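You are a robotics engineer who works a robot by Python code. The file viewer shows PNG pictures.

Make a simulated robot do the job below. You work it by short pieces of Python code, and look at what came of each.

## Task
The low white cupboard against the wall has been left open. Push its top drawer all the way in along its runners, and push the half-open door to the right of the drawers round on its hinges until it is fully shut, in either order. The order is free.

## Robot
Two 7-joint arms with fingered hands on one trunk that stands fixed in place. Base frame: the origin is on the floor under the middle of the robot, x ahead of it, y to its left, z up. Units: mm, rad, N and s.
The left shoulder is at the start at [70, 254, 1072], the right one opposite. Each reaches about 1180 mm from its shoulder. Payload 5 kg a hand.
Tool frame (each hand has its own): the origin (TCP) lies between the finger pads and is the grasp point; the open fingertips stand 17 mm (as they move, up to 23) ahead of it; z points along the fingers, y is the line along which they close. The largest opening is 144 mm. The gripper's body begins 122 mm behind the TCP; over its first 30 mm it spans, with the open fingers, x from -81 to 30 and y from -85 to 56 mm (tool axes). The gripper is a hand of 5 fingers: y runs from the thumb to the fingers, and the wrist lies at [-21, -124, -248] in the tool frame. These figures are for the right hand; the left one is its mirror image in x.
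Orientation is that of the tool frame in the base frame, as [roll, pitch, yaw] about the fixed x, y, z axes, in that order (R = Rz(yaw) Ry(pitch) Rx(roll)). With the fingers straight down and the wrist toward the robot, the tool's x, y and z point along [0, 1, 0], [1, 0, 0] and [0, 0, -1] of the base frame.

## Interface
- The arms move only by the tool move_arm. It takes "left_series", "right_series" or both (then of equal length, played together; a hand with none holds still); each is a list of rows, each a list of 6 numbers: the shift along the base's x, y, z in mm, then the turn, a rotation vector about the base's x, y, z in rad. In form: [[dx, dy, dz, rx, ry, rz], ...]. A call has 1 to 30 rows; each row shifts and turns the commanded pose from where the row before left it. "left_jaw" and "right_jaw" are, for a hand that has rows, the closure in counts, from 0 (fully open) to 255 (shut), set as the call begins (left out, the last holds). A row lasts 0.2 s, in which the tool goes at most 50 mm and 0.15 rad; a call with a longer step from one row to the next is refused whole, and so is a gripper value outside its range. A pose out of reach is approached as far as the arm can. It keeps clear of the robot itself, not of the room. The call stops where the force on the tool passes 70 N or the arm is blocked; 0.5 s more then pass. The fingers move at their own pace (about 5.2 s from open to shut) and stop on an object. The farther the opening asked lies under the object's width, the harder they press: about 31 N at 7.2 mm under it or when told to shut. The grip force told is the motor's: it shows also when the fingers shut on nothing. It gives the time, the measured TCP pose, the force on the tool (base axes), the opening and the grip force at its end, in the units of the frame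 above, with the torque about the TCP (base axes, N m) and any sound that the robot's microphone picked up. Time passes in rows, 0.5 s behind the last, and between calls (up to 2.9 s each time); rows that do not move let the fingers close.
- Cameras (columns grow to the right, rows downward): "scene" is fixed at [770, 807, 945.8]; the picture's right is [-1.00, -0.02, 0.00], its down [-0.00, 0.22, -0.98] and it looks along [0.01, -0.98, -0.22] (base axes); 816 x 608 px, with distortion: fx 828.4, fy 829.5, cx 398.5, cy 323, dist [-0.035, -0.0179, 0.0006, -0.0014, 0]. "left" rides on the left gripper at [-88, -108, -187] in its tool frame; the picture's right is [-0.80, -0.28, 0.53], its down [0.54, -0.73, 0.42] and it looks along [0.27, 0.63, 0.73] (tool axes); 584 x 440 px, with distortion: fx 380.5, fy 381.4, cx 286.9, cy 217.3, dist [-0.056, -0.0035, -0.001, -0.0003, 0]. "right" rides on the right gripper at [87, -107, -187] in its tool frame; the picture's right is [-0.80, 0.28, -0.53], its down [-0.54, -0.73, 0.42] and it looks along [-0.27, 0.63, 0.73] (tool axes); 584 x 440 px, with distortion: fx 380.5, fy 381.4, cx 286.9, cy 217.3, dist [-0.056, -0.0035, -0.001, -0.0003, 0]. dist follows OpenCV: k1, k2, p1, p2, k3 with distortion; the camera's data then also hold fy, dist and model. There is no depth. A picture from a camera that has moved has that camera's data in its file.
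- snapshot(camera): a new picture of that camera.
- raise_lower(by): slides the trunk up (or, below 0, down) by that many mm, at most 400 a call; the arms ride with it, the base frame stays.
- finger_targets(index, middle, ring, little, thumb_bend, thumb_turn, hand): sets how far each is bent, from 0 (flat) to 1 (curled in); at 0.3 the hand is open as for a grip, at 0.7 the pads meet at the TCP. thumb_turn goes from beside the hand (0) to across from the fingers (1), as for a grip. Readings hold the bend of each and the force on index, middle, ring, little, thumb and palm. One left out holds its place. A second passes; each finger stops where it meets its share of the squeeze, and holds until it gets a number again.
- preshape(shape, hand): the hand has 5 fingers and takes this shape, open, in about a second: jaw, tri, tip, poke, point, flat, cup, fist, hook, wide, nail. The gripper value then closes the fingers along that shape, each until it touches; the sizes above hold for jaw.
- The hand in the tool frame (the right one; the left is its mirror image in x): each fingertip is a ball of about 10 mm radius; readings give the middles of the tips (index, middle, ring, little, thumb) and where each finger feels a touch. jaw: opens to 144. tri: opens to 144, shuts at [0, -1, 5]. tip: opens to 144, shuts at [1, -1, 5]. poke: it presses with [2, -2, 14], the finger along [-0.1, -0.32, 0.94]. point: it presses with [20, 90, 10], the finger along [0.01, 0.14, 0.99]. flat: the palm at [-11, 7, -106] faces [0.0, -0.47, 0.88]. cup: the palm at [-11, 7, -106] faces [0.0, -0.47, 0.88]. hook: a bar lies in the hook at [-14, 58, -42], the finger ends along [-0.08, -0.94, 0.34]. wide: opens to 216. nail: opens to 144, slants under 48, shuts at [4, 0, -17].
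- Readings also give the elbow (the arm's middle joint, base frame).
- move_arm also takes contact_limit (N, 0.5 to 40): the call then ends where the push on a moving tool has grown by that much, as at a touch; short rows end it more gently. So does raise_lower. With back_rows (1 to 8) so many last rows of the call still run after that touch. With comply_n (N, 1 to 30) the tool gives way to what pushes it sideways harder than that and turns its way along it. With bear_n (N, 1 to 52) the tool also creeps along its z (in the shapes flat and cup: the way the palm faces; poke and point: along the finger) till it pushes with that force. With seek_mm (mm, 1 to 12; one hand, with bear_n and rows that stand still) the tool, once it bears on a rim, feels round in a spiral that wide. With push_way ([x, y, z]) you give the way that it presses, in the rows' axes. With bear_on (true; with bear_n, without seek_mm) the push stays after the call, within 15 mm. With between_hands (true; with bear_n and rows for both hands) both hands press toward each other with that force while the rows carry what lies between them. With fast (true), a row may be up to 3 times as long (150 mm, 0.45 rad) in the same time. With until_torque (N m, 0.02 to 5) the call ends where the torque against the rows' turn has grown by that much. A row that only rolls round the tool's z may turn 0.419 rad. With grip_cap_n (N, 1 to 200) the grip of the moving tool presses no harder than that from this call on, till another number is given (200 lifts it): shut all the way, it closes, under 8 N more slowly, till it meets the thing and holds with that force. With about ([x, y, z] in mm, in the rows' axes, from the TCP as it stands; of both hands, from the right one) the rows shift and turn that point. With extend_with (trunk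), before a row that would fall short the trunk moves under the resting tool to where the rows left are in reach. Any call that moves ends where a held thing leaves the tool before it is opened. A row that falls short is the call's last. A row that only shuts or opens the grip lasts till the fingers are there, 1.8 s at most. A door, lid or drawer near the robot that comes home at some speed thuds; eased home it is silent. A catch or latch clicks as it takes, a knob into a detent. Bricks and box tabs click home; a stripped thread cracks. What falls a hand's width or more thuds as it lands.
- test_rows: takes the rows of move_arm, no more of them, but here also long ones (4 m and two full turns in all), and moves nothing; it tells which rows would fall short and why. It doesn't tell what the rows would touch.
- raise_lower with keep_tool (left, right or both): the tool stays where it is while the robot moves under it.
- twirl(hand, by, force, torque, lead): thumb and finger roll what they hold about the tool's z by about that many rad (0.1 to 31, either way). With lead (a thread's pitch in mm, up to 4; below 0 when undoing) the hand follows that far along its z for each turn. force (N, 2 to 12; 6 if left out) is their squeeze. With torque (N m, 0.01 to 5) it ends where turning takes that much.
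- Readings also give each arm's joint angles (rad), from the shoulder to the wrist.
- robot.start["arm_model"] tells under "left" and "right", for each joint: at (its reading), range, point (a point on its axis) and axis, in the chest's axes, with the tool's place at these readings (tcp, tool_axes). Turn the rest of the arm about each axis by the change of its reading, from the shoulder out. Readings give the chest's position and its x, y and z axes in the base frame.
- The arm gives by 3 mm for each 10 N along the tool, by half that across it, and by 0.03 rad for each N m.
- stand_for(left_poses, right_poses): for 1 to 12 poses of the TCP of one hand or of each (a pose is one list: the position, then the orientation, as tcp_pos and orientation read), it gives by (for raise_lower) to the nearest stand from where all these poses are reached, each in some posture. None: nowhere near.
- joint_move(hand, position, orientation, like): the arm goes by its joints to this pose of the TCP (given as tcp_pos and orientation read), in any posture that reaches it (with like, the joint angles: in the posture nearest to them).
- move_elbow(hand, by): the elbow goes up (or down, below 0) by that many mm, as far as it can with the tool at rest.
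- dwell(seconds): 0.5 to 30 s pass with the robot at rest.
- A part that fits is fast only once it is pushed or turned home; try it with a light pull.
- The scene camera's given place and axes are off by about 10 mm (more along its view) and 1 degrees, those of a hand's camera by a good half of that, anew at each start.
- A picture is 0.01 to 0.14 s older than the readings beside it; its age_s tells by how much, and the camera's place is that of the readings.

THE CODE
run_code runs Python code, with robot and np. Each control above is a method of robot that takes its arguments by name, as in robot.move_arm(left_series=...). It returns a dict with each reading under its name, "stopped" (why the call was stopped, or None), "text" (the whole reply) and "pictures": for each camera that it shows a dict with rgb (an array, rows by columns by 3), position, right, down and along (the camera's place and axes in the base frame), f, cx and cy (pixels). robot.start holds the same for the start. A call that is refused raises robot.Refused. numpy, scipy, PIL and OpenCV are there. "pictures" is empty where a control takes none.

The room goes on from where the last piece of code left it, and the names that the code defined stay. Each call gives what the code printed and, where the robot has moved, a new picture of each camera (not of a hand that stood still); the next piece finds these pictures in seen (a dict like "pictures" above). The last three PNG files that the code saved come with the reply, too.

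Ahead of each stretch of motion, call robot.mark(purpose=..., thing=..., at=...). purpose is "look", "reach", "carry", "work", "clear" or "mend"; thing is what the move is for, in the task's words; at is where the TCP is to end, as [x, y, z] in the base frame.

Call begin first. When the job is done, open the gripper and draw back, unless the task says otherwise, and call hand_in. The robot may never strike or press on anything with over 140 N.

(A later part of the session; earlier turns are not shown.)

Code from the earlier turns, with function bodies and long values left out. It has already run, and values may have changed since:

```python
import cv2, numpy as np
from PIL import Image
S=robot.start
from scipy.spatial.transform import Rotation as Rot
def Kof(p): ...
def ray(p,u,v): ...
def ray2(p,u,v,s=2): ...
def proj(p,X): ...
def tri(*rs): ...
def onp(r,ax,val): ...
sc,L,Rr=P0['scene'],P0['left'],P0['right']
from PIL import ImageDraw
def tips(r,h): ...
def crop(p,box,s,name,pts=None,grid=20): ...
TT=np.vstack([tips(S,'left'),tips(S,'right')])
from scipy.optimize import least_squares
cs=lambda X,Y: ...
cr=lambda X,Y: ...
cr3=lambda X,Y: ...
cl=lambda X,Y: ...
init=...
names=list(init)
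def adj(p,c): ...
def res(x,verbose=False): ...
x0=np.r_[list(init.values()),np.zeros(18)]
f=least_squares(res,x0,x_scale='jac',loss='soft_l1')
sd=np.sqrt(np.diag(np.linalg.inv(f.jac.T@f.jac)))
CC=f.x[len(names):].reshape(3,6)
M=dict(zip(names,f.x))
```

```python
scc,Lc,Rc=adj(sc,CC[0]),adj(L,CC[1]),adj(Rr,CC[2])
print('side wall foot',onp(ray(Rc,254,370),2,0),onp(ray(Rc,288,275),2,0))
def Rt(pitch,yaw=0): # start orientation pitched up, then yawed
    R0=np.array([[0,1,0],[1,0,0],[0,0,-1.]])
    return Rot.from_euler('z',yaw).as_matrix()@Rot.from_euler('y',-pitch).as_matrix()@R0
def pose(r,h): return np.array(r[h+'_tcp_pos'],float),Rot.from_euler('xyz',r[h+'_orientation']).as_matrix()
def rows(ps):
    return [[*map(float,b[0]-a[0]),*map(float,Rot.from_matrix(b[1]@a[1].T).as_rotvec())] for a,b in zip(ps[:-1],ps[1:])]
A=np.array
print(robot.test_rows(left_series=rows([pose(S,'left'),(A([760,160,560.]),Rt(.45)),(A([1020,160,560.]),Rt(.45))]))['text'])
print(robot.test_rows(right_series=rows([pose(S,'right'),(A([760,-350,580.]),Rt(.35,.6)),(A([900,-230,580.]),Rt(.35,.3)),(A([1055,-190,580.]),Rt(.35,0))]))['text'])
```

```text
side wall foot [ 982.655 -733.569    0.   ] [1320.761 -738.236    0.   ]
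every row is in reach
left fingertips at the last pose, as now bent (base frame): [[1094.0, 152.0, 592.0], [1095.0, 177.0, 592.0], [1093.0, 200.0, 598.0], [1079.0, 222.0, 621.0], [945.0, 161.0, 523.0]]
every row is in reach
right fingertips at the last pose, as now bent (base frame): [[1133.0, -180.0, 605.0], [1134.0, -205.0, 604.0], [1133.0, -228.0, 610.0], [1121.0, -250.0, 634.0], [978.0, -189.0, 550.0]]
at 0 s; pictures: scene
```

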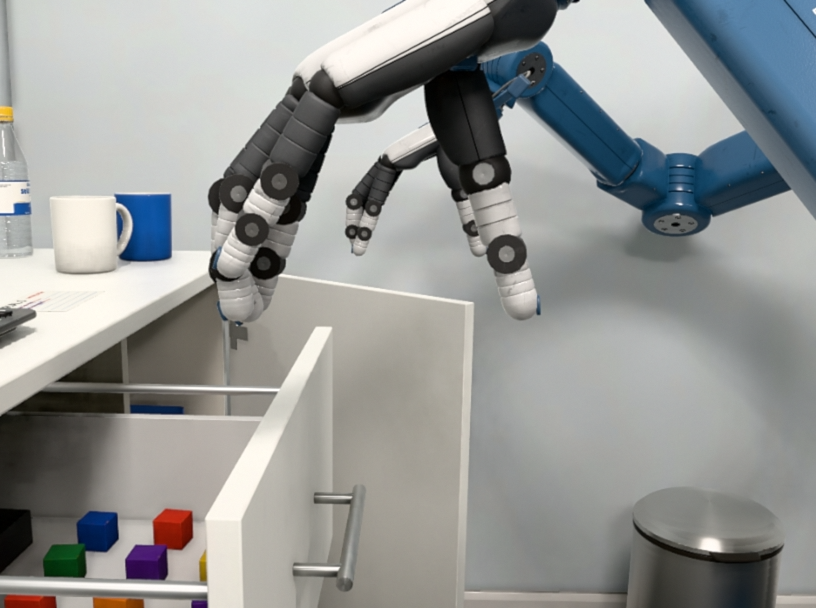

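```python
robot.mark(purpose='reach',thing='top drawer',at=[780,160,570])
r=robot.preshape(shape='fist',hand='left');print(r['text'])
p=robot.snapshot(camera='scene')['pictures']['scene']
pc=adj(p,CC[0])
t,R=pose(r,'left')
g=[t+R@A([20,y,z]) for y in(-100,-50,0,50) for z in (-150,-100,-50,0)]
crop(pc,(220,0,620,330),3,'a.png',g)
```

```text
clock: 1.6
left_tcp_pos: [781.1, 288.7, 866.0]
left_orientation: [-3.14, -0.001, 1.57]
left_ft_force: [-0.1, -0.7, -0.2]
left_ft_torque: [0.04, -0.03, 0.01]
left_width: 0.0
left_finger_force: 0.1
left_shape: fist
left_bend: [0.97, 0.98, 0.98, 0.96, 0.88, 0.65]
left_finger forces: [0.0, 0.0, 0.0, 0.0, 0.0, 0.0]
left_fingertips: [[-8.3, -8.7, -75.5], [13.1, -10.0, -78.5], [34.6, -13.3, -85.0], [53.8, -15.2, -88.2], [-30.1, 28.2, -27.1]]
left_joint angles: [0.799, 0.478, -0.281, 1.888, 0.522, -1.866, 0.403]
left_elbow: [395.4, 460.7, 800.7]
right_tcp_pos: [754.6, -351.0, 832.5]
right_orientation: [-3.141, -0.003, 1.571]
right_ft_force: [0.4, -0.5, -0.4]
right_ft_torque: [0.0, 0.03, 0.01]
right_width: 143.8
right_finger_force: 0.1
right_shape: jaw
right_bend: [0.3, 0.3, 0.3, 0.3, 0.3, 0.97]
right_finger forces: [0.1, 0.0, 0.1, 0.1, 0.1, 0.0]
right_fingertips: [[8.4, 81.0, 4.8], [-16.7, 82.2, 6.1], [-39.1, 83.3, -0.4], [-60.6, 80.5, -26.4], [0.3, -83.0, 3.3]]
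right_joint angles: [0.869, 0.92, -0.613, 1.939, 0.866, -1.532, 0.658]
right_elbow: [316.0, -614.7, 902.9]
trunk travel left (down, up): [-170.0, 770.0]
chest position: [5.5, -0.2, 1072.5]
chest axes: [[1.0, 0.0, -0.0056], [0.0, 1.0, 0.0006], [0.0056, -0.0006, 1.0]]
at 2 s; pictures: scene, left, a.png
```

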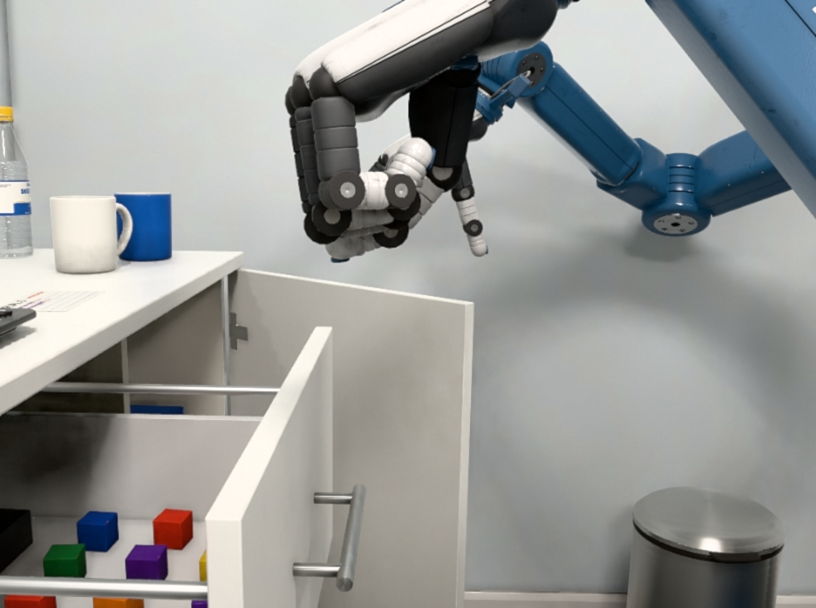

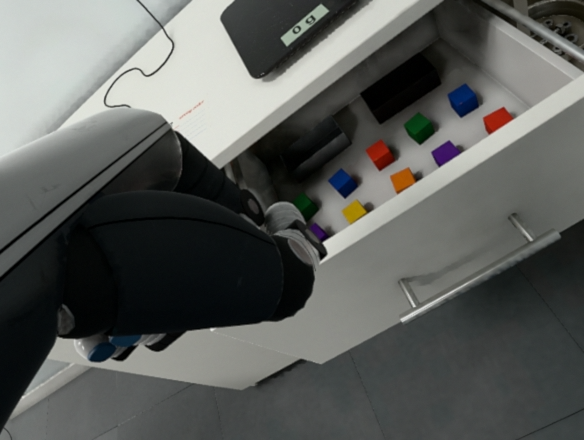

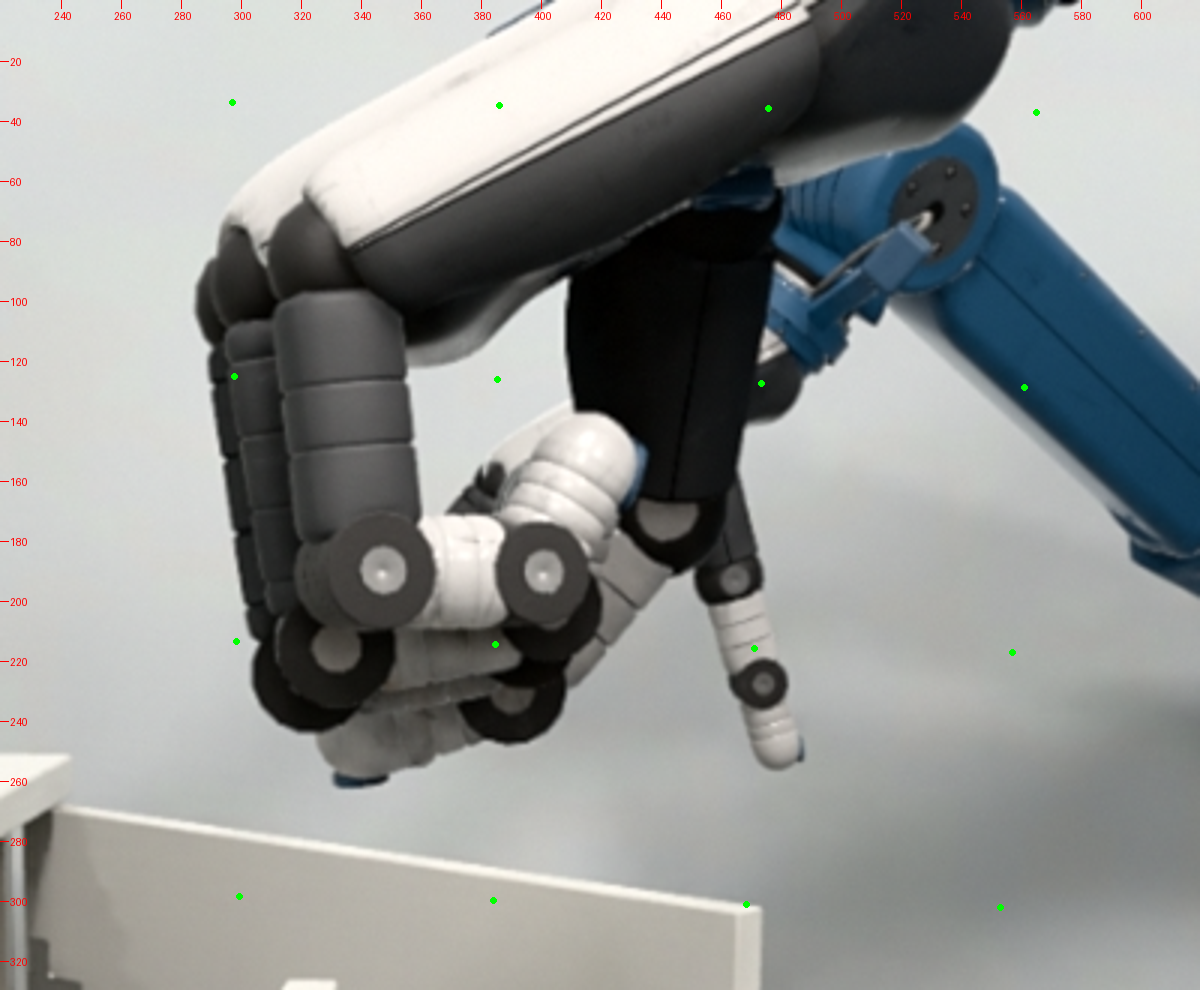

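```python
from scipy.spatial.transform import Slerp
def bez(P,u):
    P=[A(p,float) for p in P]
    while len(P)>1:P=[a*(1-u)+b*u for a,b in zip(P[:-1],P[1:])]
    return P[0]
def ease(n,a=3,b=3):
    w=np.minimum(1,np.minimum((np.arange(n)+1)/(a+1),(n-np.arange(n))/(b+1)));return np.r_[0,np.cumsum(w)]/w.sum()
def curve(P,R0,R1,n,a=3,b=3):
    us=np.linspace(0,1,300);X=A([bez(P,u) for u in us]);s=np.r_[0,np.cumsum(np.linalg.norm(np.diff(X,axis=0),axis=1))];s/=s[-1]
    sl=Slerp([0,1],Rot.from_matrix([R0,R1]))
    return [(bez(P,np.interp(e,s,us)),sl(min(e,1)).as_matrix()) for e in ease(n,a,b)]
def brief(r,hs=('left','right')):
    print('stopped:',r['stopped'],'clock',r['clock'])
    for h in hs:
        for k in['tcp_pos','orientation','ft_force','ft_torque','finger forces','joint angles','elbow']:print(' ',h,k,r[h+'_'+k])
    print([l for l in r['text'].split('\n') if not l.startswith(('left_','right_','clock','chest axes')) or 'touch' in l])
t,R=pose(r,'left')
ps=curve([t,(725,235,770),(690,172,580),(735,172,575)],R,Rt(.13),13)
rw=rows(ps);print(A([p[0] for p in ps]))
tr=robot.test_rows(left_series=rw)['text'];print(tr)
if 'every row is in reach' in tr:
    robot.mark(purpose='reach',thing='top drawer',at=[735,172,575])
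    r=robot.move_arm(left_series=rw);brief(r,['left'])
```

```text
[[781.1   288.7   866.   ]
 [777.4   285.115 859.479]
 [770.422 278.108 846.12 ]
 [760.871 267.943 825.456]
 [749.591 254.912 797.033]
 [739.761 242.358 767.865]
 [731.287 230.191 738.113]
 [724.199 218.351 707.871]
 [718.675 206.802 677.194]
 [715.165 195.534 646.123]
 [714.836 184.605 614.752]
 [718.945 176.867 591.476]
 [727.438 172.731 578.074]
 [735.    172.    575.   ]]
every row is in reach
left fingertips at the last pose, as now bent (base frame): [[715.0, 165.0, 650.0], [713.0, 186.0, 652.0], [709.0, 208.0, 658.0], [708.0, 226.0, 661.0], [758.0, 144.0, 607.0]]
stopped: None clock 5.5
  left tcp_pos [734.1, 171.5, 575.9]
  left orientation [3.009, 0.0, 1.573]
  left ft_force [0.1, -0.1, -0.1]
  left ft_torque [0.01, 0.01, 0.0]
  left finger forces [0.0, 0.1, 0.0, 0.0, 0.0, 0.0]
  left joint angles [0.305, 0.391, -0.48, 1.929, 0.089, -1.326, 0.585]
  left elbow [229.1, 417.1, 664.4]
["left joints allow a turn about the tool's z of: [4.014, -1.571]", 'trunk travel left (down, up): [-170.0, 770.0]', 'chest position: [4.8, -1.0, 1071.4]']
at 5 s; pictures: scene, left
```

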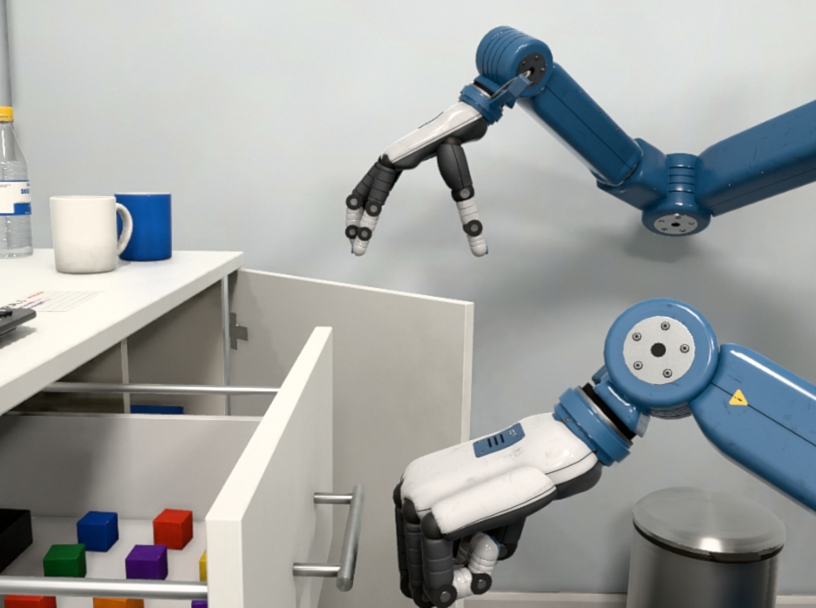

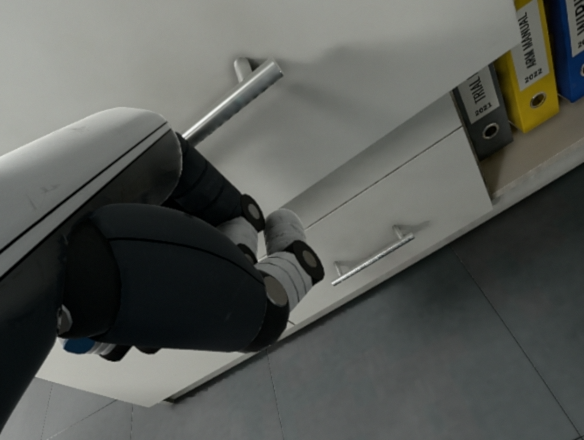

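```python
robot.mark(purpose='work',thing='top drawer',at=[936,172,575])
st=[5,7,7,6,6,8,11,14,15,15,15,15,15,15,14,12,9,7,5];print(sum(st))
r=robot.move_arm(left_series=[[d,0,0,0,0,0] for d in st]);brief(r,['left'])
```

```text
201
stopped: None clock 9.7
  left tcp_pos [936.0, 173.5, 577.5]
  left orientation [3.003, -0.001, 1.575]
  left ft_force [-4.3, 1.1, 0.3]
  left ft_torque [-0.09, -0.25, 0.06]
  left finger forces [0.1, 2.9, 0.1, 0.1, 0.0, 0.0]
  left joint angles [0.661, 0.244, -0.494, 1.328, 0.168, -1.103, 0.456]
  left elbow [376.5, 352.6, 730.2]
['left_touch: [-, [14.2, 51.5, -78.0], -, -, -]', "left joints allow a turn about the tool's z of: [1.571, -1.745]", 'trunk travel left (down, up): [-170.0, 770.0]', 'chest position: [7.1, -2.2, 1071.9]']
at 10 s; pictures: scene, left
```

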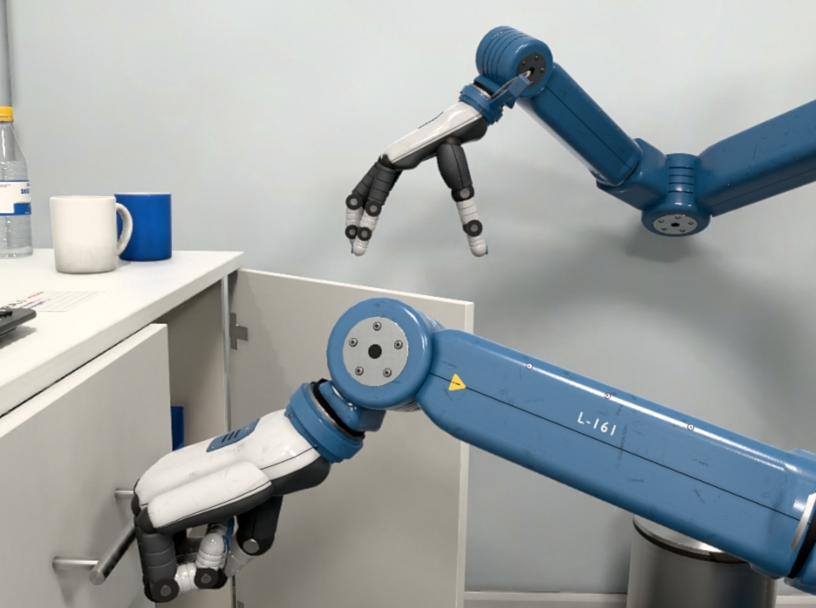

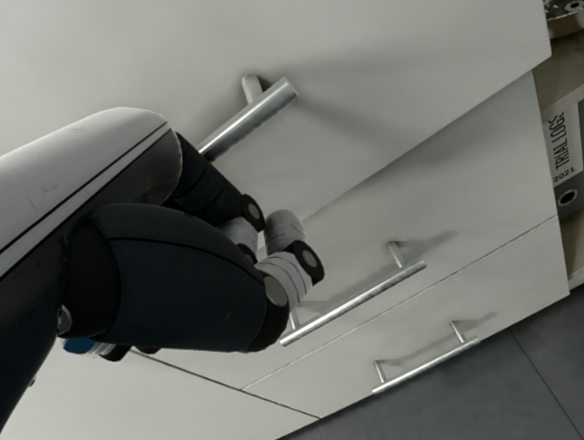

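```python
pc=adj(seen['scene'],CC[0]);print('front now',onp(ray(pc,167,324),1,M['yr']))
robot.mark(purpose='work',thing='top drawer',at=[965,172,575])
r=robot.move_arm(left_series=[[4,0,0,0,0,0]]*4+[[2.5,0,0,0,0,0]]*12,contact_limit=14);brief(r,['left'])
```

```text
front now [1019.193  -55.059  775.385]
stopped: stopped in row 12 (left hand): the force on the tool changed by as much as was asked; the commanded pose now lies on the row's line, as far along as the tool got clock 12.6
  left tcp_pos [964.3, 171.0, 574.4]
  left orientation [2.986, 0.0, 1.58]
  left ft_force [-5.3, 1.9, -0.5]
  left ft_torque [-0.16, -0.48, 0.15]
  left finger forces [0.1, 5.9, 0.1, 0.0, 0.0, 0.0]
  left joint angles [0.71, 0.213, -0.494, 1.222, 0.157, -1.042, 0.445]
  left elbow [394.1, 336.2, 745.0]
['left_touch: [-, [13.3, 51.1, -78.4], -, -, -]', "left joints allow a turn about the tool's z of: [1.396, -1.571]", 'trunk travel left (down, up): [-170.0, 770.0]', 'chest position: [7.3, -2.2, 1071.9]', 'heard: click', "stopped in row 12 (left hand): the force on the tool changed by as much as was asked; the commanded pose now lies on the row's line, as far along as the tool got"]
at 13 s; pictures: scene, left
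```

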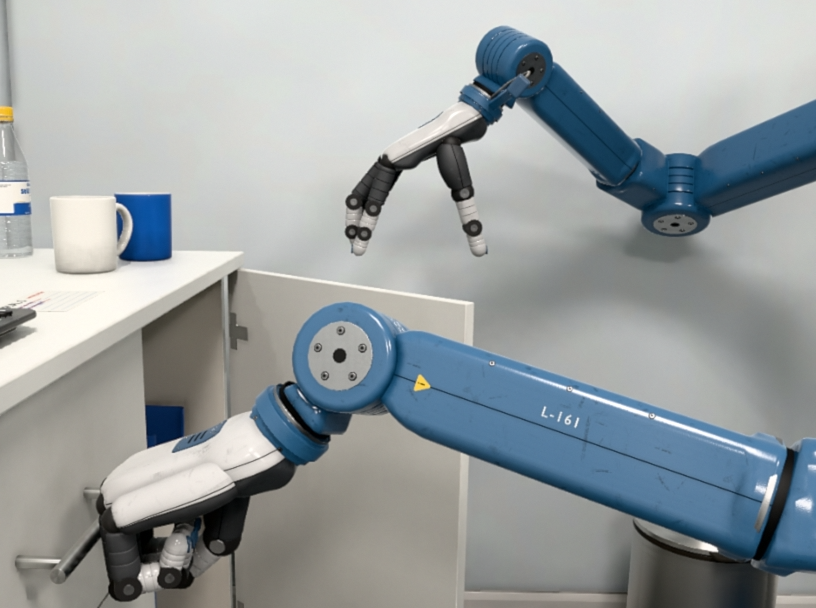

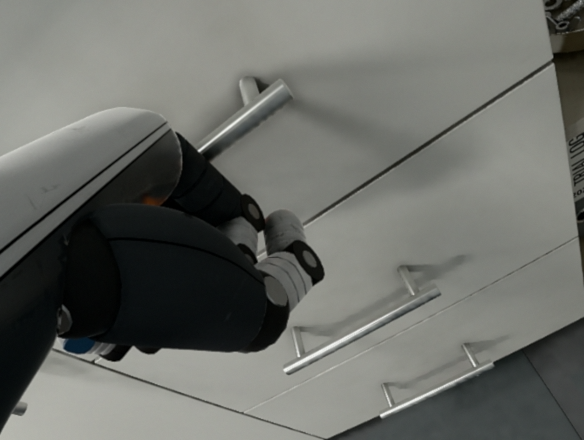

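```python
pc=adj(seen['scene'],CC[0]);print('front now',onp(ray(pc,141,331),1,M['yr']))
print('bin',[onp(ray(pc,708,520),1,y) for y in(-500,-600)])
AM=S['arm_model'];CP=A(S['chest position']);CA=A(S['chest axes'])
def fk(h,q):
    m=AM[h];R=np.eye(3);t=np.zeros(3);pts=[]
    for i in range(7):
        p=A(m['point'][i]);pts.append(R@p+t)
        Ri=Rot.from_rotvec(A(m['axis'][i])*(q[i]-m['at'][i])).as_matrix()
        t=R@(p-Ri@p)+t;R=R@Ri
    return CP+CA.T@(R@A(m['tcp'])+t),CA.T@R@A(m['tool_axes']).T,CP+A(pts)@CA
def ik(h,q,t,R):
    q=A(q,float)
    for _ in range(10):
        t0,R0,_p=fk(h,q);e=np.r_[(t-t0)/1000,Rot.from_matrix(R@R0.T).as_rotvec()]
        J=np.zeros((6,7))
        for i in range(7):
            d=q.copy();d[i]+=1e-4;t1,R1,_p=fk(h,d);J[:,i]=np.r_[(t1-t0)/1000,Rot.from_matrix(R1@R0.T).as_rotvec()]/1e-4
        q+=np.linalg.pinv(J)@e
    return q
q=S['left_joint angles']
for t,R in ps:q=ik('left',q,t,R)
print('left pred',q,fk('left',q)[2][3])
for x in range(745,965,10):q=ik('left',q,A([x,172,575.]),Rt(.13))
print('left pred',q,fk('left',q)[2][3])
H=A([1046,-530,0.])
def doorpose(th,yaw,gap=0,s=335,z=705):
    du=A([-np.sin(th),np.cos(th),0]);dn=A([-np.cos(th),-np.sin(th),0])
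    R=Rt(.13,yaw)
    c=H+du*s+dn*(gap+11)+[0,0,z]   # middle of the index's first link, radius 11
    return c-R@A([9,40,-78.]),R
for yaw0 in (.35,.55):
    t0,R0=pose(r,'right');t1,R1=doorpose(.867,yaw0,25)
    pp=curve([t0,(735,-375,780),t1+[-10,-12,30],t1],R0,R1,11)+[doorpose(th,yaw0*th/.867) for th in np.linspace(.867,0,10)]
    q=r['right_joint angles'];print('yaw',yaw0)
    for t,R in pp[::2]:
        q=ik('right',q,t,R);P=fk('right',q)[2];print(t.round(),'elbow',P[3].round(),'wrist',P[5].round(),q.round(2))
```

```text
front now [1047.068  -55.059  767.436]
bin [array([ 259.431, -500.   ,  366.463]), array([ 220.165, -600.   ,  321.499])]
left pred [ 0.317  0.391 -0.49   1.906  0.096 -1.32   0.587] [235.829 417.456 665.519]
left pred [ 0.719  0.221 -0.51   1.212  0.188 -1.061  0.437] [395.856 339.874 746.65 ]
yaw 0.35
[ 755. -351.  832.] elbow [ 317. -612.  900.] wrist [ 631. -373. 1081.] [ 0.87  0.92 -0.62  1.92  0.86 -1.52  0.65]
[ 749. -358.  814.] elbow [ 300. -621.  895.] wrist [ 623. -384. 1061.] [ 0.82  0.95 -0.61  1.94  0.87 -1.46  0.62]
[ 741. -366.  769.] elbow [ 267. -636.  886.] wrist [ 611. -403. 1011.] [ 0.71  1.   -0.6   1.95  0.87 -1.3   0.56]
[ 737. -369.  715.] elbow [ 240. -643.  875.] wrist [ 603. -419.  953.] [ 0.6   1.03 -0.6   1.93  0.87 -1.13  0.47]
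[ 737. -367.  662.] elbow [ 224. -643.  861.] wrist [ 600. -430.  895.] [ 0.52  1.02 -0.62  1.88  0.87 -0.97  0.37]
[ 741. -361.  629.] elbow [ 221. -638.  850.] wrist [ 602. -433.  859.] [ 0.49  1.01 -0.64  1.84  0.88 -0.88  0.29]
[ 759. -340.  622.] elbow [ 240. -620.  835.] wrist [ 620. -413.  852.] [ 0.53  0.95 -0.66  1.8   0.85 -0.9   0.28]
[ 802. -292.  622.] elbow [ 287. -572.  806.] wrist [ 658. -354.  852.] [ 0.6   0.8  -0.69  1.73  0.7  -0.99  0.39]
[ 854. -253.  622.] elbow [ 334. -519.  791.] wrist [ 705. -304.  852.] [ 0.69  0.65 -0.72  1.61  0.59 -1.05  0.45]
[ 912. -224.  622.] elbow [ 381. -465.  793.] wrist [ 760. -264.  852.] [ 0.78  0.52 -0.74  1.43  0.5  -1.06  0.49]
[ 974. -208.  622.] elbow [ 425. -410.  810.] wrist [ 819. -235.  852.] [ 0.88  0.39 -0.75  1.2   0.44 -1.03  0.51]
yaw 0.55
[ 755. -351.  832.] elbow [ 317. -612.  900.] wrist [ 631. -373. 1081.] [ 0.87  0.92 -0.62  1.92  0.86 -1.52  0.65]
[ 749. -358.  814.] elbow [ 299. -622.  896.] wrist [ 624. -387. 1061.] [ 0.81  0.95 -0.6   1.93  0.88 -1.45  0.6 ]
[ 742. -367.  769.] elbow [ 265. -638.  888.] wrist [ 614. -413. 1011.] [ 0.7   1.   -0.59  1.93  0.92 -1.27  0.48]
[ 740. -371.  715.] elbow [ 239. -645.  879.] wrist [ 611. -437.  953.] [ 0.6   1.03 -0.59  1.89  0.98 -1.08  0.31]
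[ 741. -370.  662.] elbow [ 227. -644.  867.] wrist [ 616. -456.  895.] [ 0.54  1.03 -0.62  1.82  1.06 -0.92  0.1 ]
[ 745. -366.  629.] elbow [ 227. -638.  856.] wrist [ 623. -463.  859.] [ 0.52  1.01 -0.64  1.76  1.13 -0.85 -0.06]
[ 763. -345.  622.] elbow [ 246. -621.  842.] wrist [ 642. -444.  852.] [ 0.56  0.95 -0.66  1.72  1.11 -0.86 -0.08]
[ 805. -296.  622.] elbow [ 289. -579.  816.] wrist [ 672. -379.  852.] [ 0.63  0.82 -0.7   1.68  0.89 -0.93  0.15]
[ 856. -256.  622.] elbow [ 335. -526.  799.] wrist [ 714. -323.  852.] [ 0.7   0.67 -0.72  1.58  0.71 -0.99  0.3 ]
[ 913. -226.  622.] elbow [ 380. -470.  796.] wrist [ 764. -275.  852.] [ 0.78  0.53 -0.74  1.42  0.57 -1.03  0.4 ]
[ 974. -208.  622.] elbow [ 425. -411.  810.] wrist [ 820. -239.  852.] [ 0.87  0.39 -0.75  1.2   0.46 -1.02  0.48]
at 13 s; pictures: none, as the robot has not moved
```

```python
t,R=pose(r,'left')
robot.mark(purpose='clear',thing='top drawer',at=[790,185,600])
r=robot.move_arm(left_series=rows(curve([t,(880,172,575),(790,185,600)],R,R,8,2,2)));brief(r,['left'])
t1,R1=doorpose(.867,.55,28);print(t1)
q0=A(r['right_joint angles'])
q1=ik('right',[.38,.62,-.3,1.8,.7,-1.1,-.1],t1,R1);print(q1)
dn=A([-np.cos(.867),-np.sin(.867),0])
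FP=A([[9,45,-112],[9,35,-42],[30,28,-27],[25,-40,-80],[-16,46,-112],[87,-107,-187]],float)
for u in np.linspace(0,1,9):
    t,R,P=fk('right',q0+(q1-q0)*u);print(t.round(),'elbow',P[3].round(),'clear of door',((t+FP@R.T-H)@dn-11).round())
q=q1
for th in np.linspace(.867,0,6):
    t,R=doorpose(th,.55*th/.867);q=ik('right',q,t,R);print(t.round(),fk('right',q)[2][3].round(),q.round(2))
```

```text
stopped: None clock 15.4
  left tcp_pos [791.3, 184.7, 602.0]
  left orientation [3.017, 0.0, 1.568]
  left ft_force [0.1, -0.1, 1.1]
  left ft_torque [-0.01, -0.01, -0.02]
  left finger forces [0.0, 0.0, 0.1, 0.1, 0.0, 0.0]
  left joint angles [0.422, 0.37, -0.457, 1.81, 0.159, -1.325, 0.524]
  left elbow [280.8, 408.5, 682.1]
["left joints allow a turn about the tool's z of: [3.665, -1.745]", 'trunk travel left (down, up): [-170.0, 770.0]', 'chest position: [6.6, -2.0, 1072.3]']
[ 744.873 -366.068  622.473]
[ 0.328  0.752 -0.237  1.745  1.016 -1.1   -0.266]
[ 751. -350.  838.] elbow [ 317. -613.  901.] clear of door [ 7. 14.  2. 50. 26. 46.]
[ 753. -346.  813.] elbow [ 310. -608.  881.] clear of door [ 0.  7. -3. 50. 17. 55.]
[ 754. -343.  787.] elbow [ 301. -602.  861.] clear of door [-4.  3. -5. 51. 11. 65.]
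[ 755. -342.  761.] elbow [ 291. -596.  842.] clear of door [-6.  1. -6. 54.  7. 76.]
[ 755. -342.  734.] elbow [ 279. -591.  823.] clear of door [-5.  1. -4. 59.  7. 89.]
[ 755. -345.  707.] elbow [ 265. -585.  804.] clear of door [ -1.   4.  -0.  66.   9. 104.]
[ 753. -350.  680.] elbow [ 249. -579.  787.] clear of door [  5.   9.   6.  74.  14. 120.]
[ 750. -357.  651.] elbow [ 232. -573.  770.] clear of door [ 15.  17.  15.  85.  23. 137.]
[ 745. -366.  622.] elbow [ 213. -567.  755.] clear of door [ 27.  28.  26.  99.  34. 156.]
[ 763. -345.  622.] [ 234. -551.  750.] [ 0.38  0.71 -0.27  1.72  0.98 -1.11 -0.25]
[ 800. -300.  622.] [ 271. -512.  737.] [ 0.45  0.61 -0.34  1.68  0.79 -1.13 -0.08]
[ 845. -263.  622.] [ 310. -467.  732.] [ 0.54  0.5  -0.39  1.6   0.62 -1.14  0.05]
[ 895. -234.  622.] [ 351. -420.  737.] [ 0.63  0.4  -0.42  1.47  0.48 -1.14  0.15]
[ 949. -214.  622.] [ 393. -375.  755.] [ 0.72  0.3  -0.44  1.3   0.35 -1.11  0.24]
[1005. -204.  622.] [ 435. -331.  789.] [ 0.84  0.2  -0.45  1.06  0.24 -1.05  0.32]
at 15 s; pictures: scene, left
```

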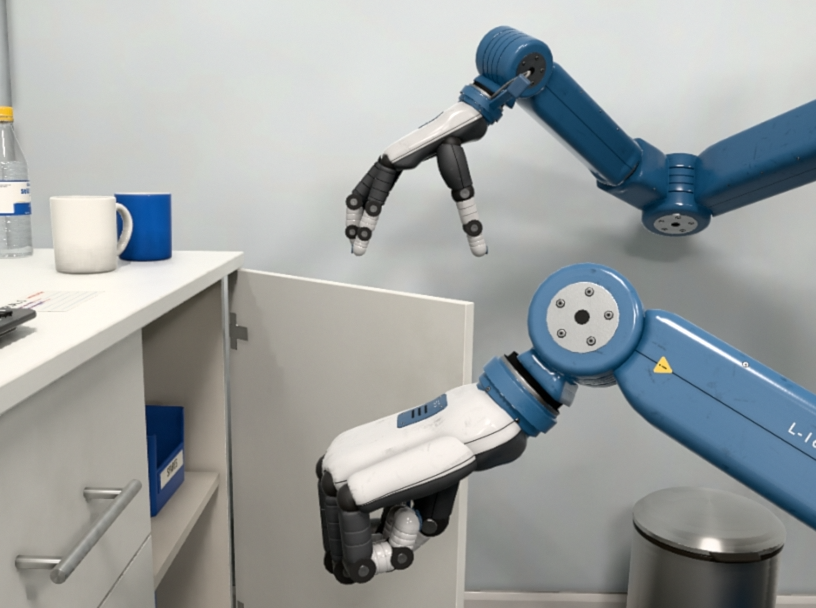

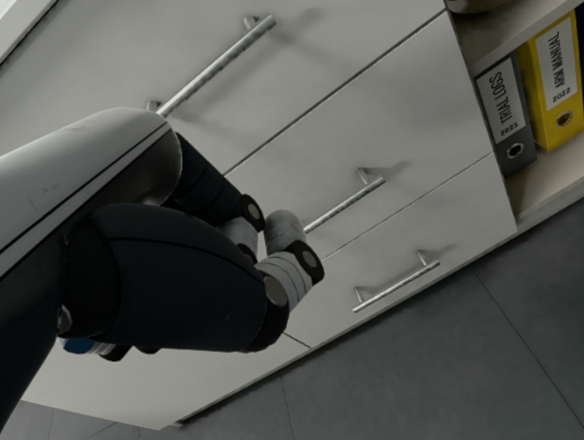

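```python
robot.mark(purpose='reach',thing='half-open door',at=[float(v) for v in t1.round()])
r=robot.preshape(shape='fist',hand='right')
r=robot.move_elbow(hand='right',by=-80);brief(r,['right'])
t0,R0=pose(r,'right')
pp=curve([t0,(725,-382,790),t1+[-16,-18,25],t1],R0,R1,10)
q=r['right_joint angles'];ey=[]
for t,R in pp:
    q=ik('right',q,t,R);P=fk('right',q)[2];ey.append(P[3][1]);print(t.round(),P[3].round(),((t+FP@R.T-H)@dn-11).round())
tr=robot.test_rows(right_series=rows(pp))['text'];print(tr)
if 'every row is in reach' in tr and min(ey)>-620:
    r=robot.move_arm(right_series=rows(pp));brief(r,['right'])
```

```text
stopped: None clock 18.1
  right tcp_pos [754.8, -351.4, 832.6]
  right orientation [-3.141, -0.005, 1.571]
  right ft_force [0.1, -0.2, 0.4]
  right ft_torque [0.01, -0.06, 0.0]
  right finger forces [0.0, 0.1, 0.0, 0.1, 0.0, 0.0]
  right joint angles [0.728, 0.74, -0.351, 1.939, 0.726, -1.686, 0.506]
  right elbow [330.2, -560.6, 828.5]
['trunk travel left (down, up): [-170.0, 770.0]', 'chest position: [6.7, -0.7, 1071.5]']
[ 755. -351.  833.] [ 330. -559.  830.] [ 6. 12.  0. 48. 24. 45.]
[ 751. -355.  827.] [ 321. -564.  827.] [11. 17.  6. 55. 29. 53.]
[ 745. -361.  813.] [ 305. -572.  822.] [19. 25. 14. 66. 36. 69.]
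[ 740. -368.  791.] [ 283. -581.  814.] [27. 33. 23. 78. 44. 88.]
[ 735. -373.  761.] [ 258. -589.  805.] [ 35.  40.  31.  90.  50. 109.]
[ 733. -376.  730.] [ 238. -594.  798.] [ 39.  43.  36.  99.  52. 126.]
[ 733. -378.  698.] [ 223. -595.  791.] [ 41.  44.  39. 104.  52. 140.]
[ 735. -376.  667.] [ 214. -593.  783.] [ 40.  42.  38. 106.  49. 151.]
[ 738. -373.  644.] [ 211. -590.  778.] [ 36.  38.  35. 105.  45. 156.]
[ 742. -369.  629.] [ 212. -585.  774.] [ 32.  33.  30. 102.  39. 157.]
[ 745. -366.  622.] [ 214. -582.  771.] [ 27.  28.  26.  99.  34. 156.]
every row is in reach
right fingertips at the last pose, as now bent (base frame): [[727.0, -368.0, 704.0], [734.0, -387.0, 703.0], [742.0, -407.0, 711.0], [750.0, -423.0, 717.0], [748.0, -330.0, 655.0]]
stopped: None clock 21.2
  right tcp_pos [742.8, -365.2, 623.7]
  right orientation [3.016, 0.006, 2.121]
  right ft_force [1.0, 0.2, 0.4]
  right ft_torque [-0.01, 0.0, 0.0]
  right finger forces [0.0, 0.1, 0.1, 0.0, 0.1, 0.0]
  right joint angles [0.339, 0.806, -0.286, 1.775, 1.03, -1.066, -0.216]
  right elbow [211.2, -582.0, 769.2]
["right joints allow a turn about the tool's z of: [2.618, -2.967]", 'trunk travel left (down, up): [-170.0, 770.0]', 'chest position: [6.2, -0.9, 1071.9]']
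at 21 s; pictures: scene, right
```

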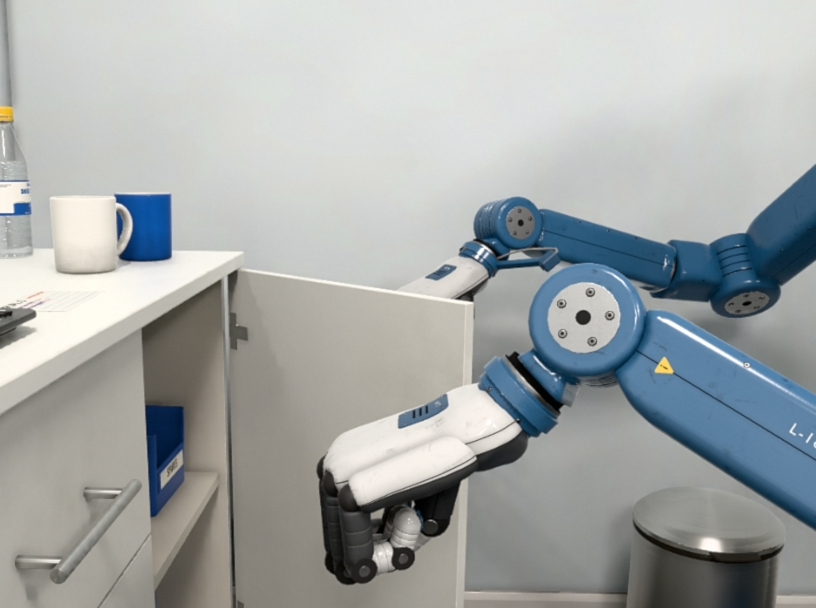

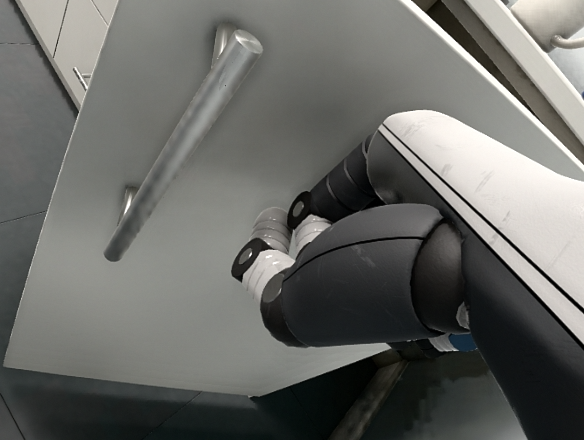

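```python
pp=[doorpose(.867,.55,g) for g in (28,22,14,7,1)]
ths=.867+(.085-.867)*ease(23,3,3)[1:]
pp+=[doorpose(th,.55*th/.867) for th in ths]
rw=rows(pp);print(np.linalg.norm(A(rw)[:,:3],axis=1).round(1),pp[-1][0])
tr=robot.test_rows(right_series=rw)['text'];print(tr)
if 'every row is in reach' in tr:
    robot.mark(purpose='work',thing='half-open door',at=[float(v) for v in pp[-1][0].round()])
    r=robot.move_arm(right_series=rw);brief(r,['right'])
```

```text
[ 6.   8.   7.   6.   4.3  6.6  9.9 13.1 13.1 13.1 13.1 13.1 13.1 13.1
 13.1 13.1 13.  13.  13.  13.  13.  13.  13.  13.   9.7  6.5  3.2] [ 977.576 -207.723  622.473]
every row is in reach
right fingertips at the last pose, as now bent (base frame): [[960.0, -201.0, 704.0], [958.0, -221.0, 703.0], [955.0, -242.0, 711.0], [954.0, -260.0, 717.0], [997.0, -178.0, 655.0]]
stopped: None clock 27.5
  right tcp_pos [977.1, -204.9, 623.6]
  right orientation [3.011, 0.005, 1.625]
  right ft_force [-0.3, 0.5, -0.6]
  right ft_torque [-0.03, 0.0, -0.01]
  right finger forces [0.1, 0.0, 0.0, 0.0, 0.0, 0.1]
  right joint angles [0.784, 0.272, -0.485, 1.223, 0.307, -1.096, 0.319]
  right elbow [414.1, -362.9, 768.4]
["right joints allow a turn about the tool's z of: [1.571, -1.222]", 'trunk travel left (down, up): [-170.0, 770.0]', 'chest position: [7.1, 0.5, 1071.4]', 'heard: click']
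at 28 s; pictures: scene, right
```

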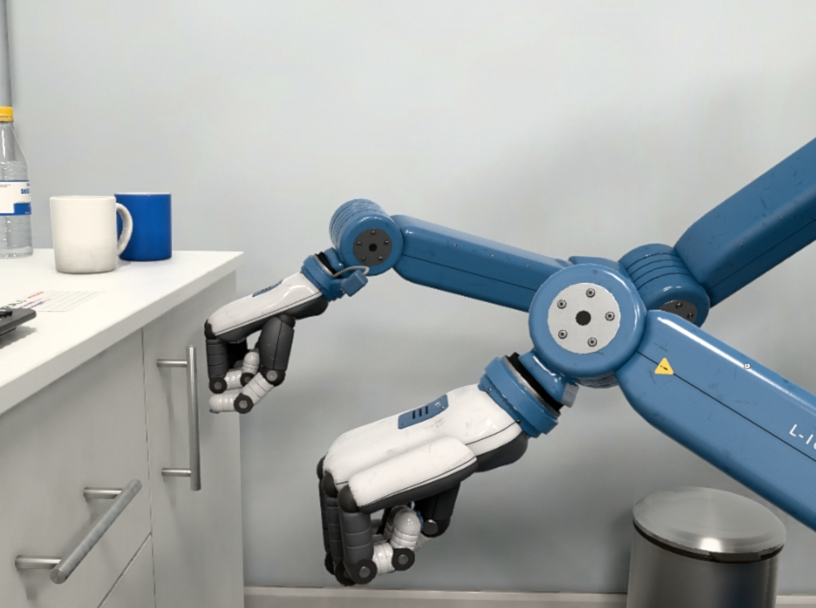

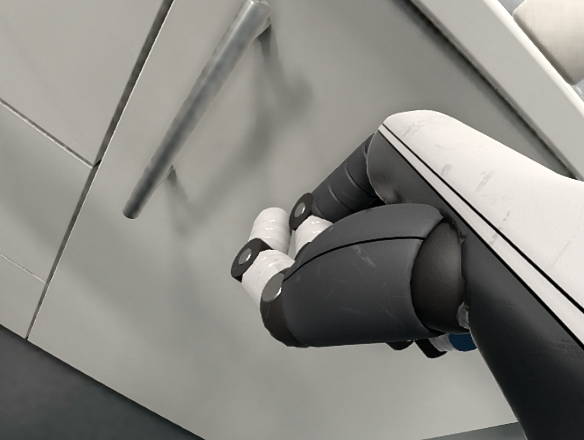

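```python
p=robot.snapshot(camera='scene')['pictures']['scene'];pc=adj(p,CC[0])
pr=robot.snapshot(camera='right')['pictures']['right']
crop(pc,(90,290,260,608),4,'a.png');crop(pr,(0,100,160,380),5,'b.png')
yh=M['hy']+M['sh']
print('door post feet',onp(ray(pc,158,362),1,yh),onp(ray(pc,162,471),1,yh),'bar',onp(ray(pc,192,362),1,yh))
print('drawer post feet',onp(ray(pc,85,493),1,M['ypr']),onp(ray(pc,18,562),1,M['ypl']),'bar',onp(ray(pc,58,576),1,M['ybl']))
```

```text
door post feet [1046.136 -105.343  721.606] [1047.209 -105.343  592.494] bar [1007.732 -105.343  722.295]
drawer post feet [1047.103  115.891  657.957] [1046.897  244.407  658.14 ] bar [1009.014  264.023  658.732]
at 28 s; pictures: a.png, b.png
```

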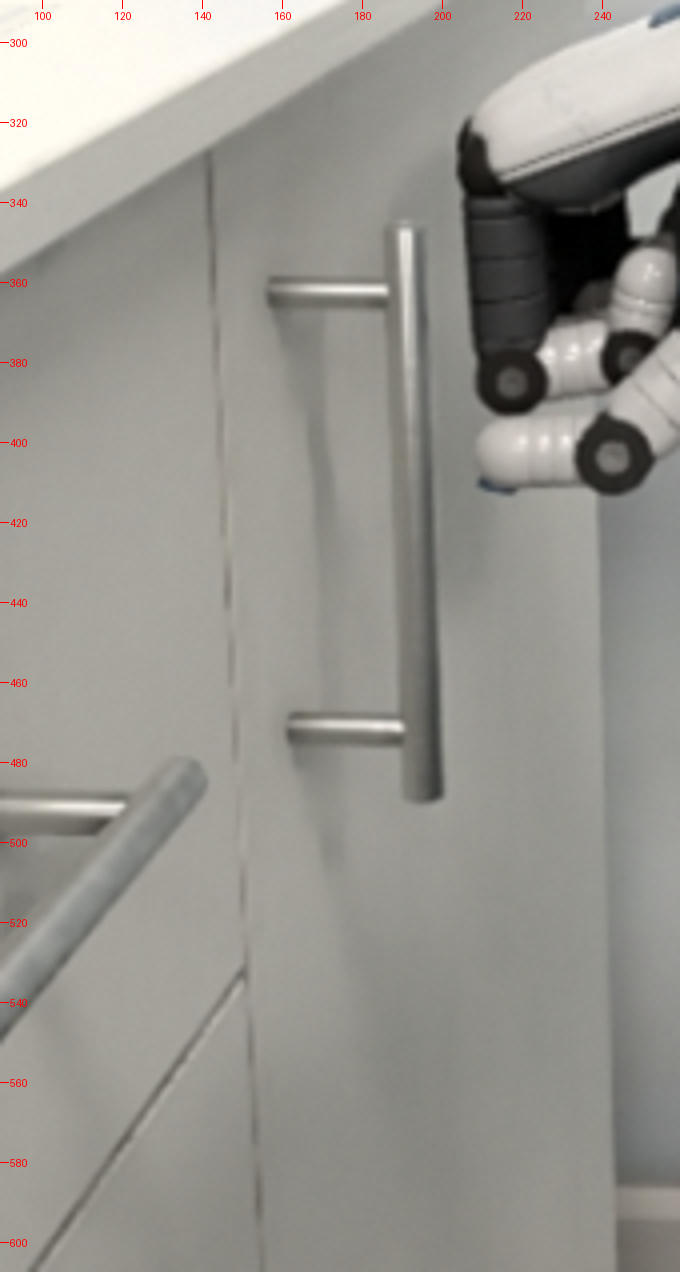

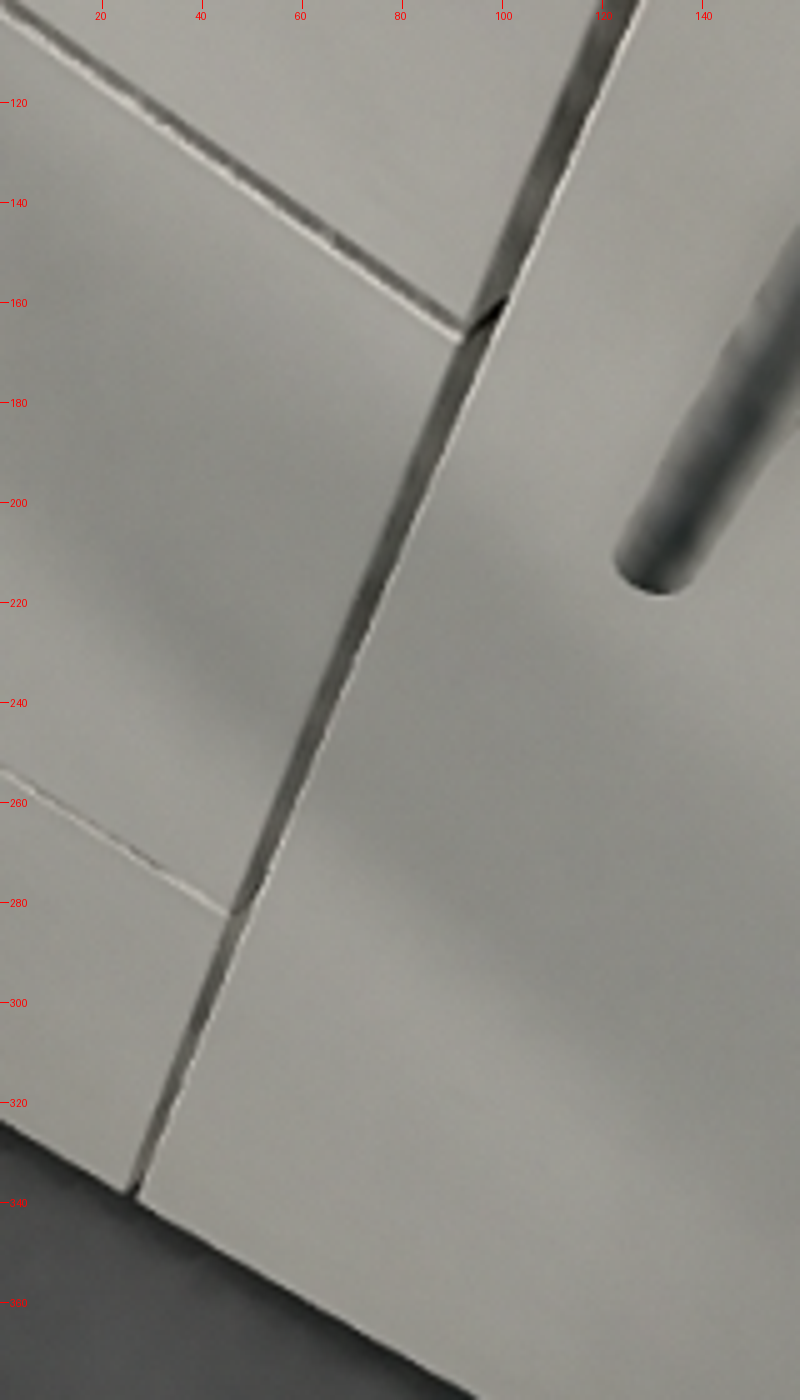

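```python
t,R=pose(r,'right')
robot.mark(purpose='clear',thing='half-open door',at=[810,-220,635])
r=robot.move_arm(right_series=rows(curve([t,(810,-220,635)],R,R,7,2,2)))
r=robot.preshape(shape='jaw',hand='right')
robot.mark(purpose='clear',thing='top drawer',at=[790,185,600])
r=robot.preshape(shape='jaw',hand='left');brief(r);print(r['left_width'],r['right_width'])
```

```text
stopped: None clock 31.9
  left tcp_pos [791.5, 186.0, 599.6]
  left orientation [3.017, 0.002, 1.567]
  left ft_force [0.8, -0.6, 1.1]
  left ft_torque [0.0, -0.04, -0.05]
  left finger forces [0.0, 0.0, 0.0, 0.0, 0.1, 0.0]
  left joint angles [0.421, 0.372, -0.457, 1.813, 0.159, -1.325, 0.522]
  left elbow [278.1, 408.0, 681.9]
  right tcp_pos [811.5, -222.7, 635.4]
  right orientation [3.014, 0.005, 1.623]
  right ft_force [-0.4, -0.2, -0.6]
  right ft_torque [0.0, -0.02, -0.01]
  right finger forces [0.0, 0.0, 0.1, 0.0, 0.1, 0.0]
  right joint angles [0.482, 0.431, -0.424, 1.794, 0.283, -1.325, 0.442]
  right elbow [301.9, -436.9, 704.5]
['trunk travel left (down, up): [-170.0, 770.0]', 'chest position: [6.4, 0.1, 1072.0]']
136.8 143.0
at 32 s; pictures: scene, right, left
```

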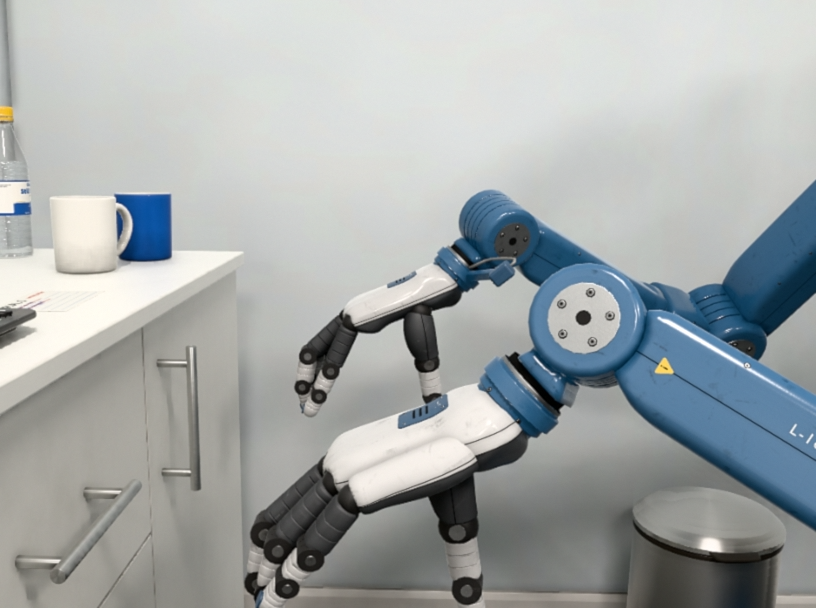

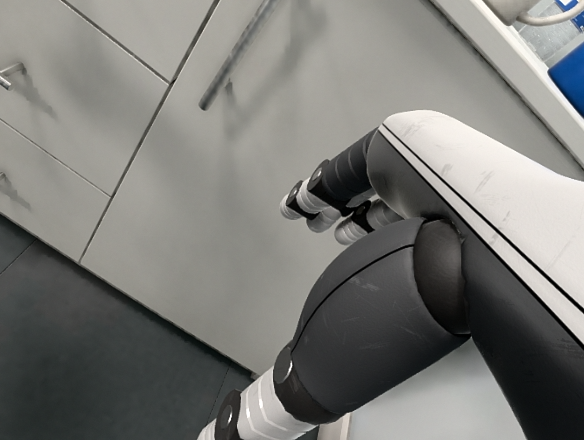

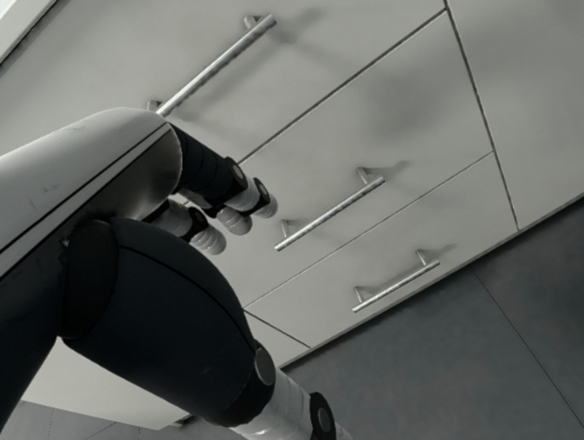

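Request:
hand_in()

```text
Handed in.
```

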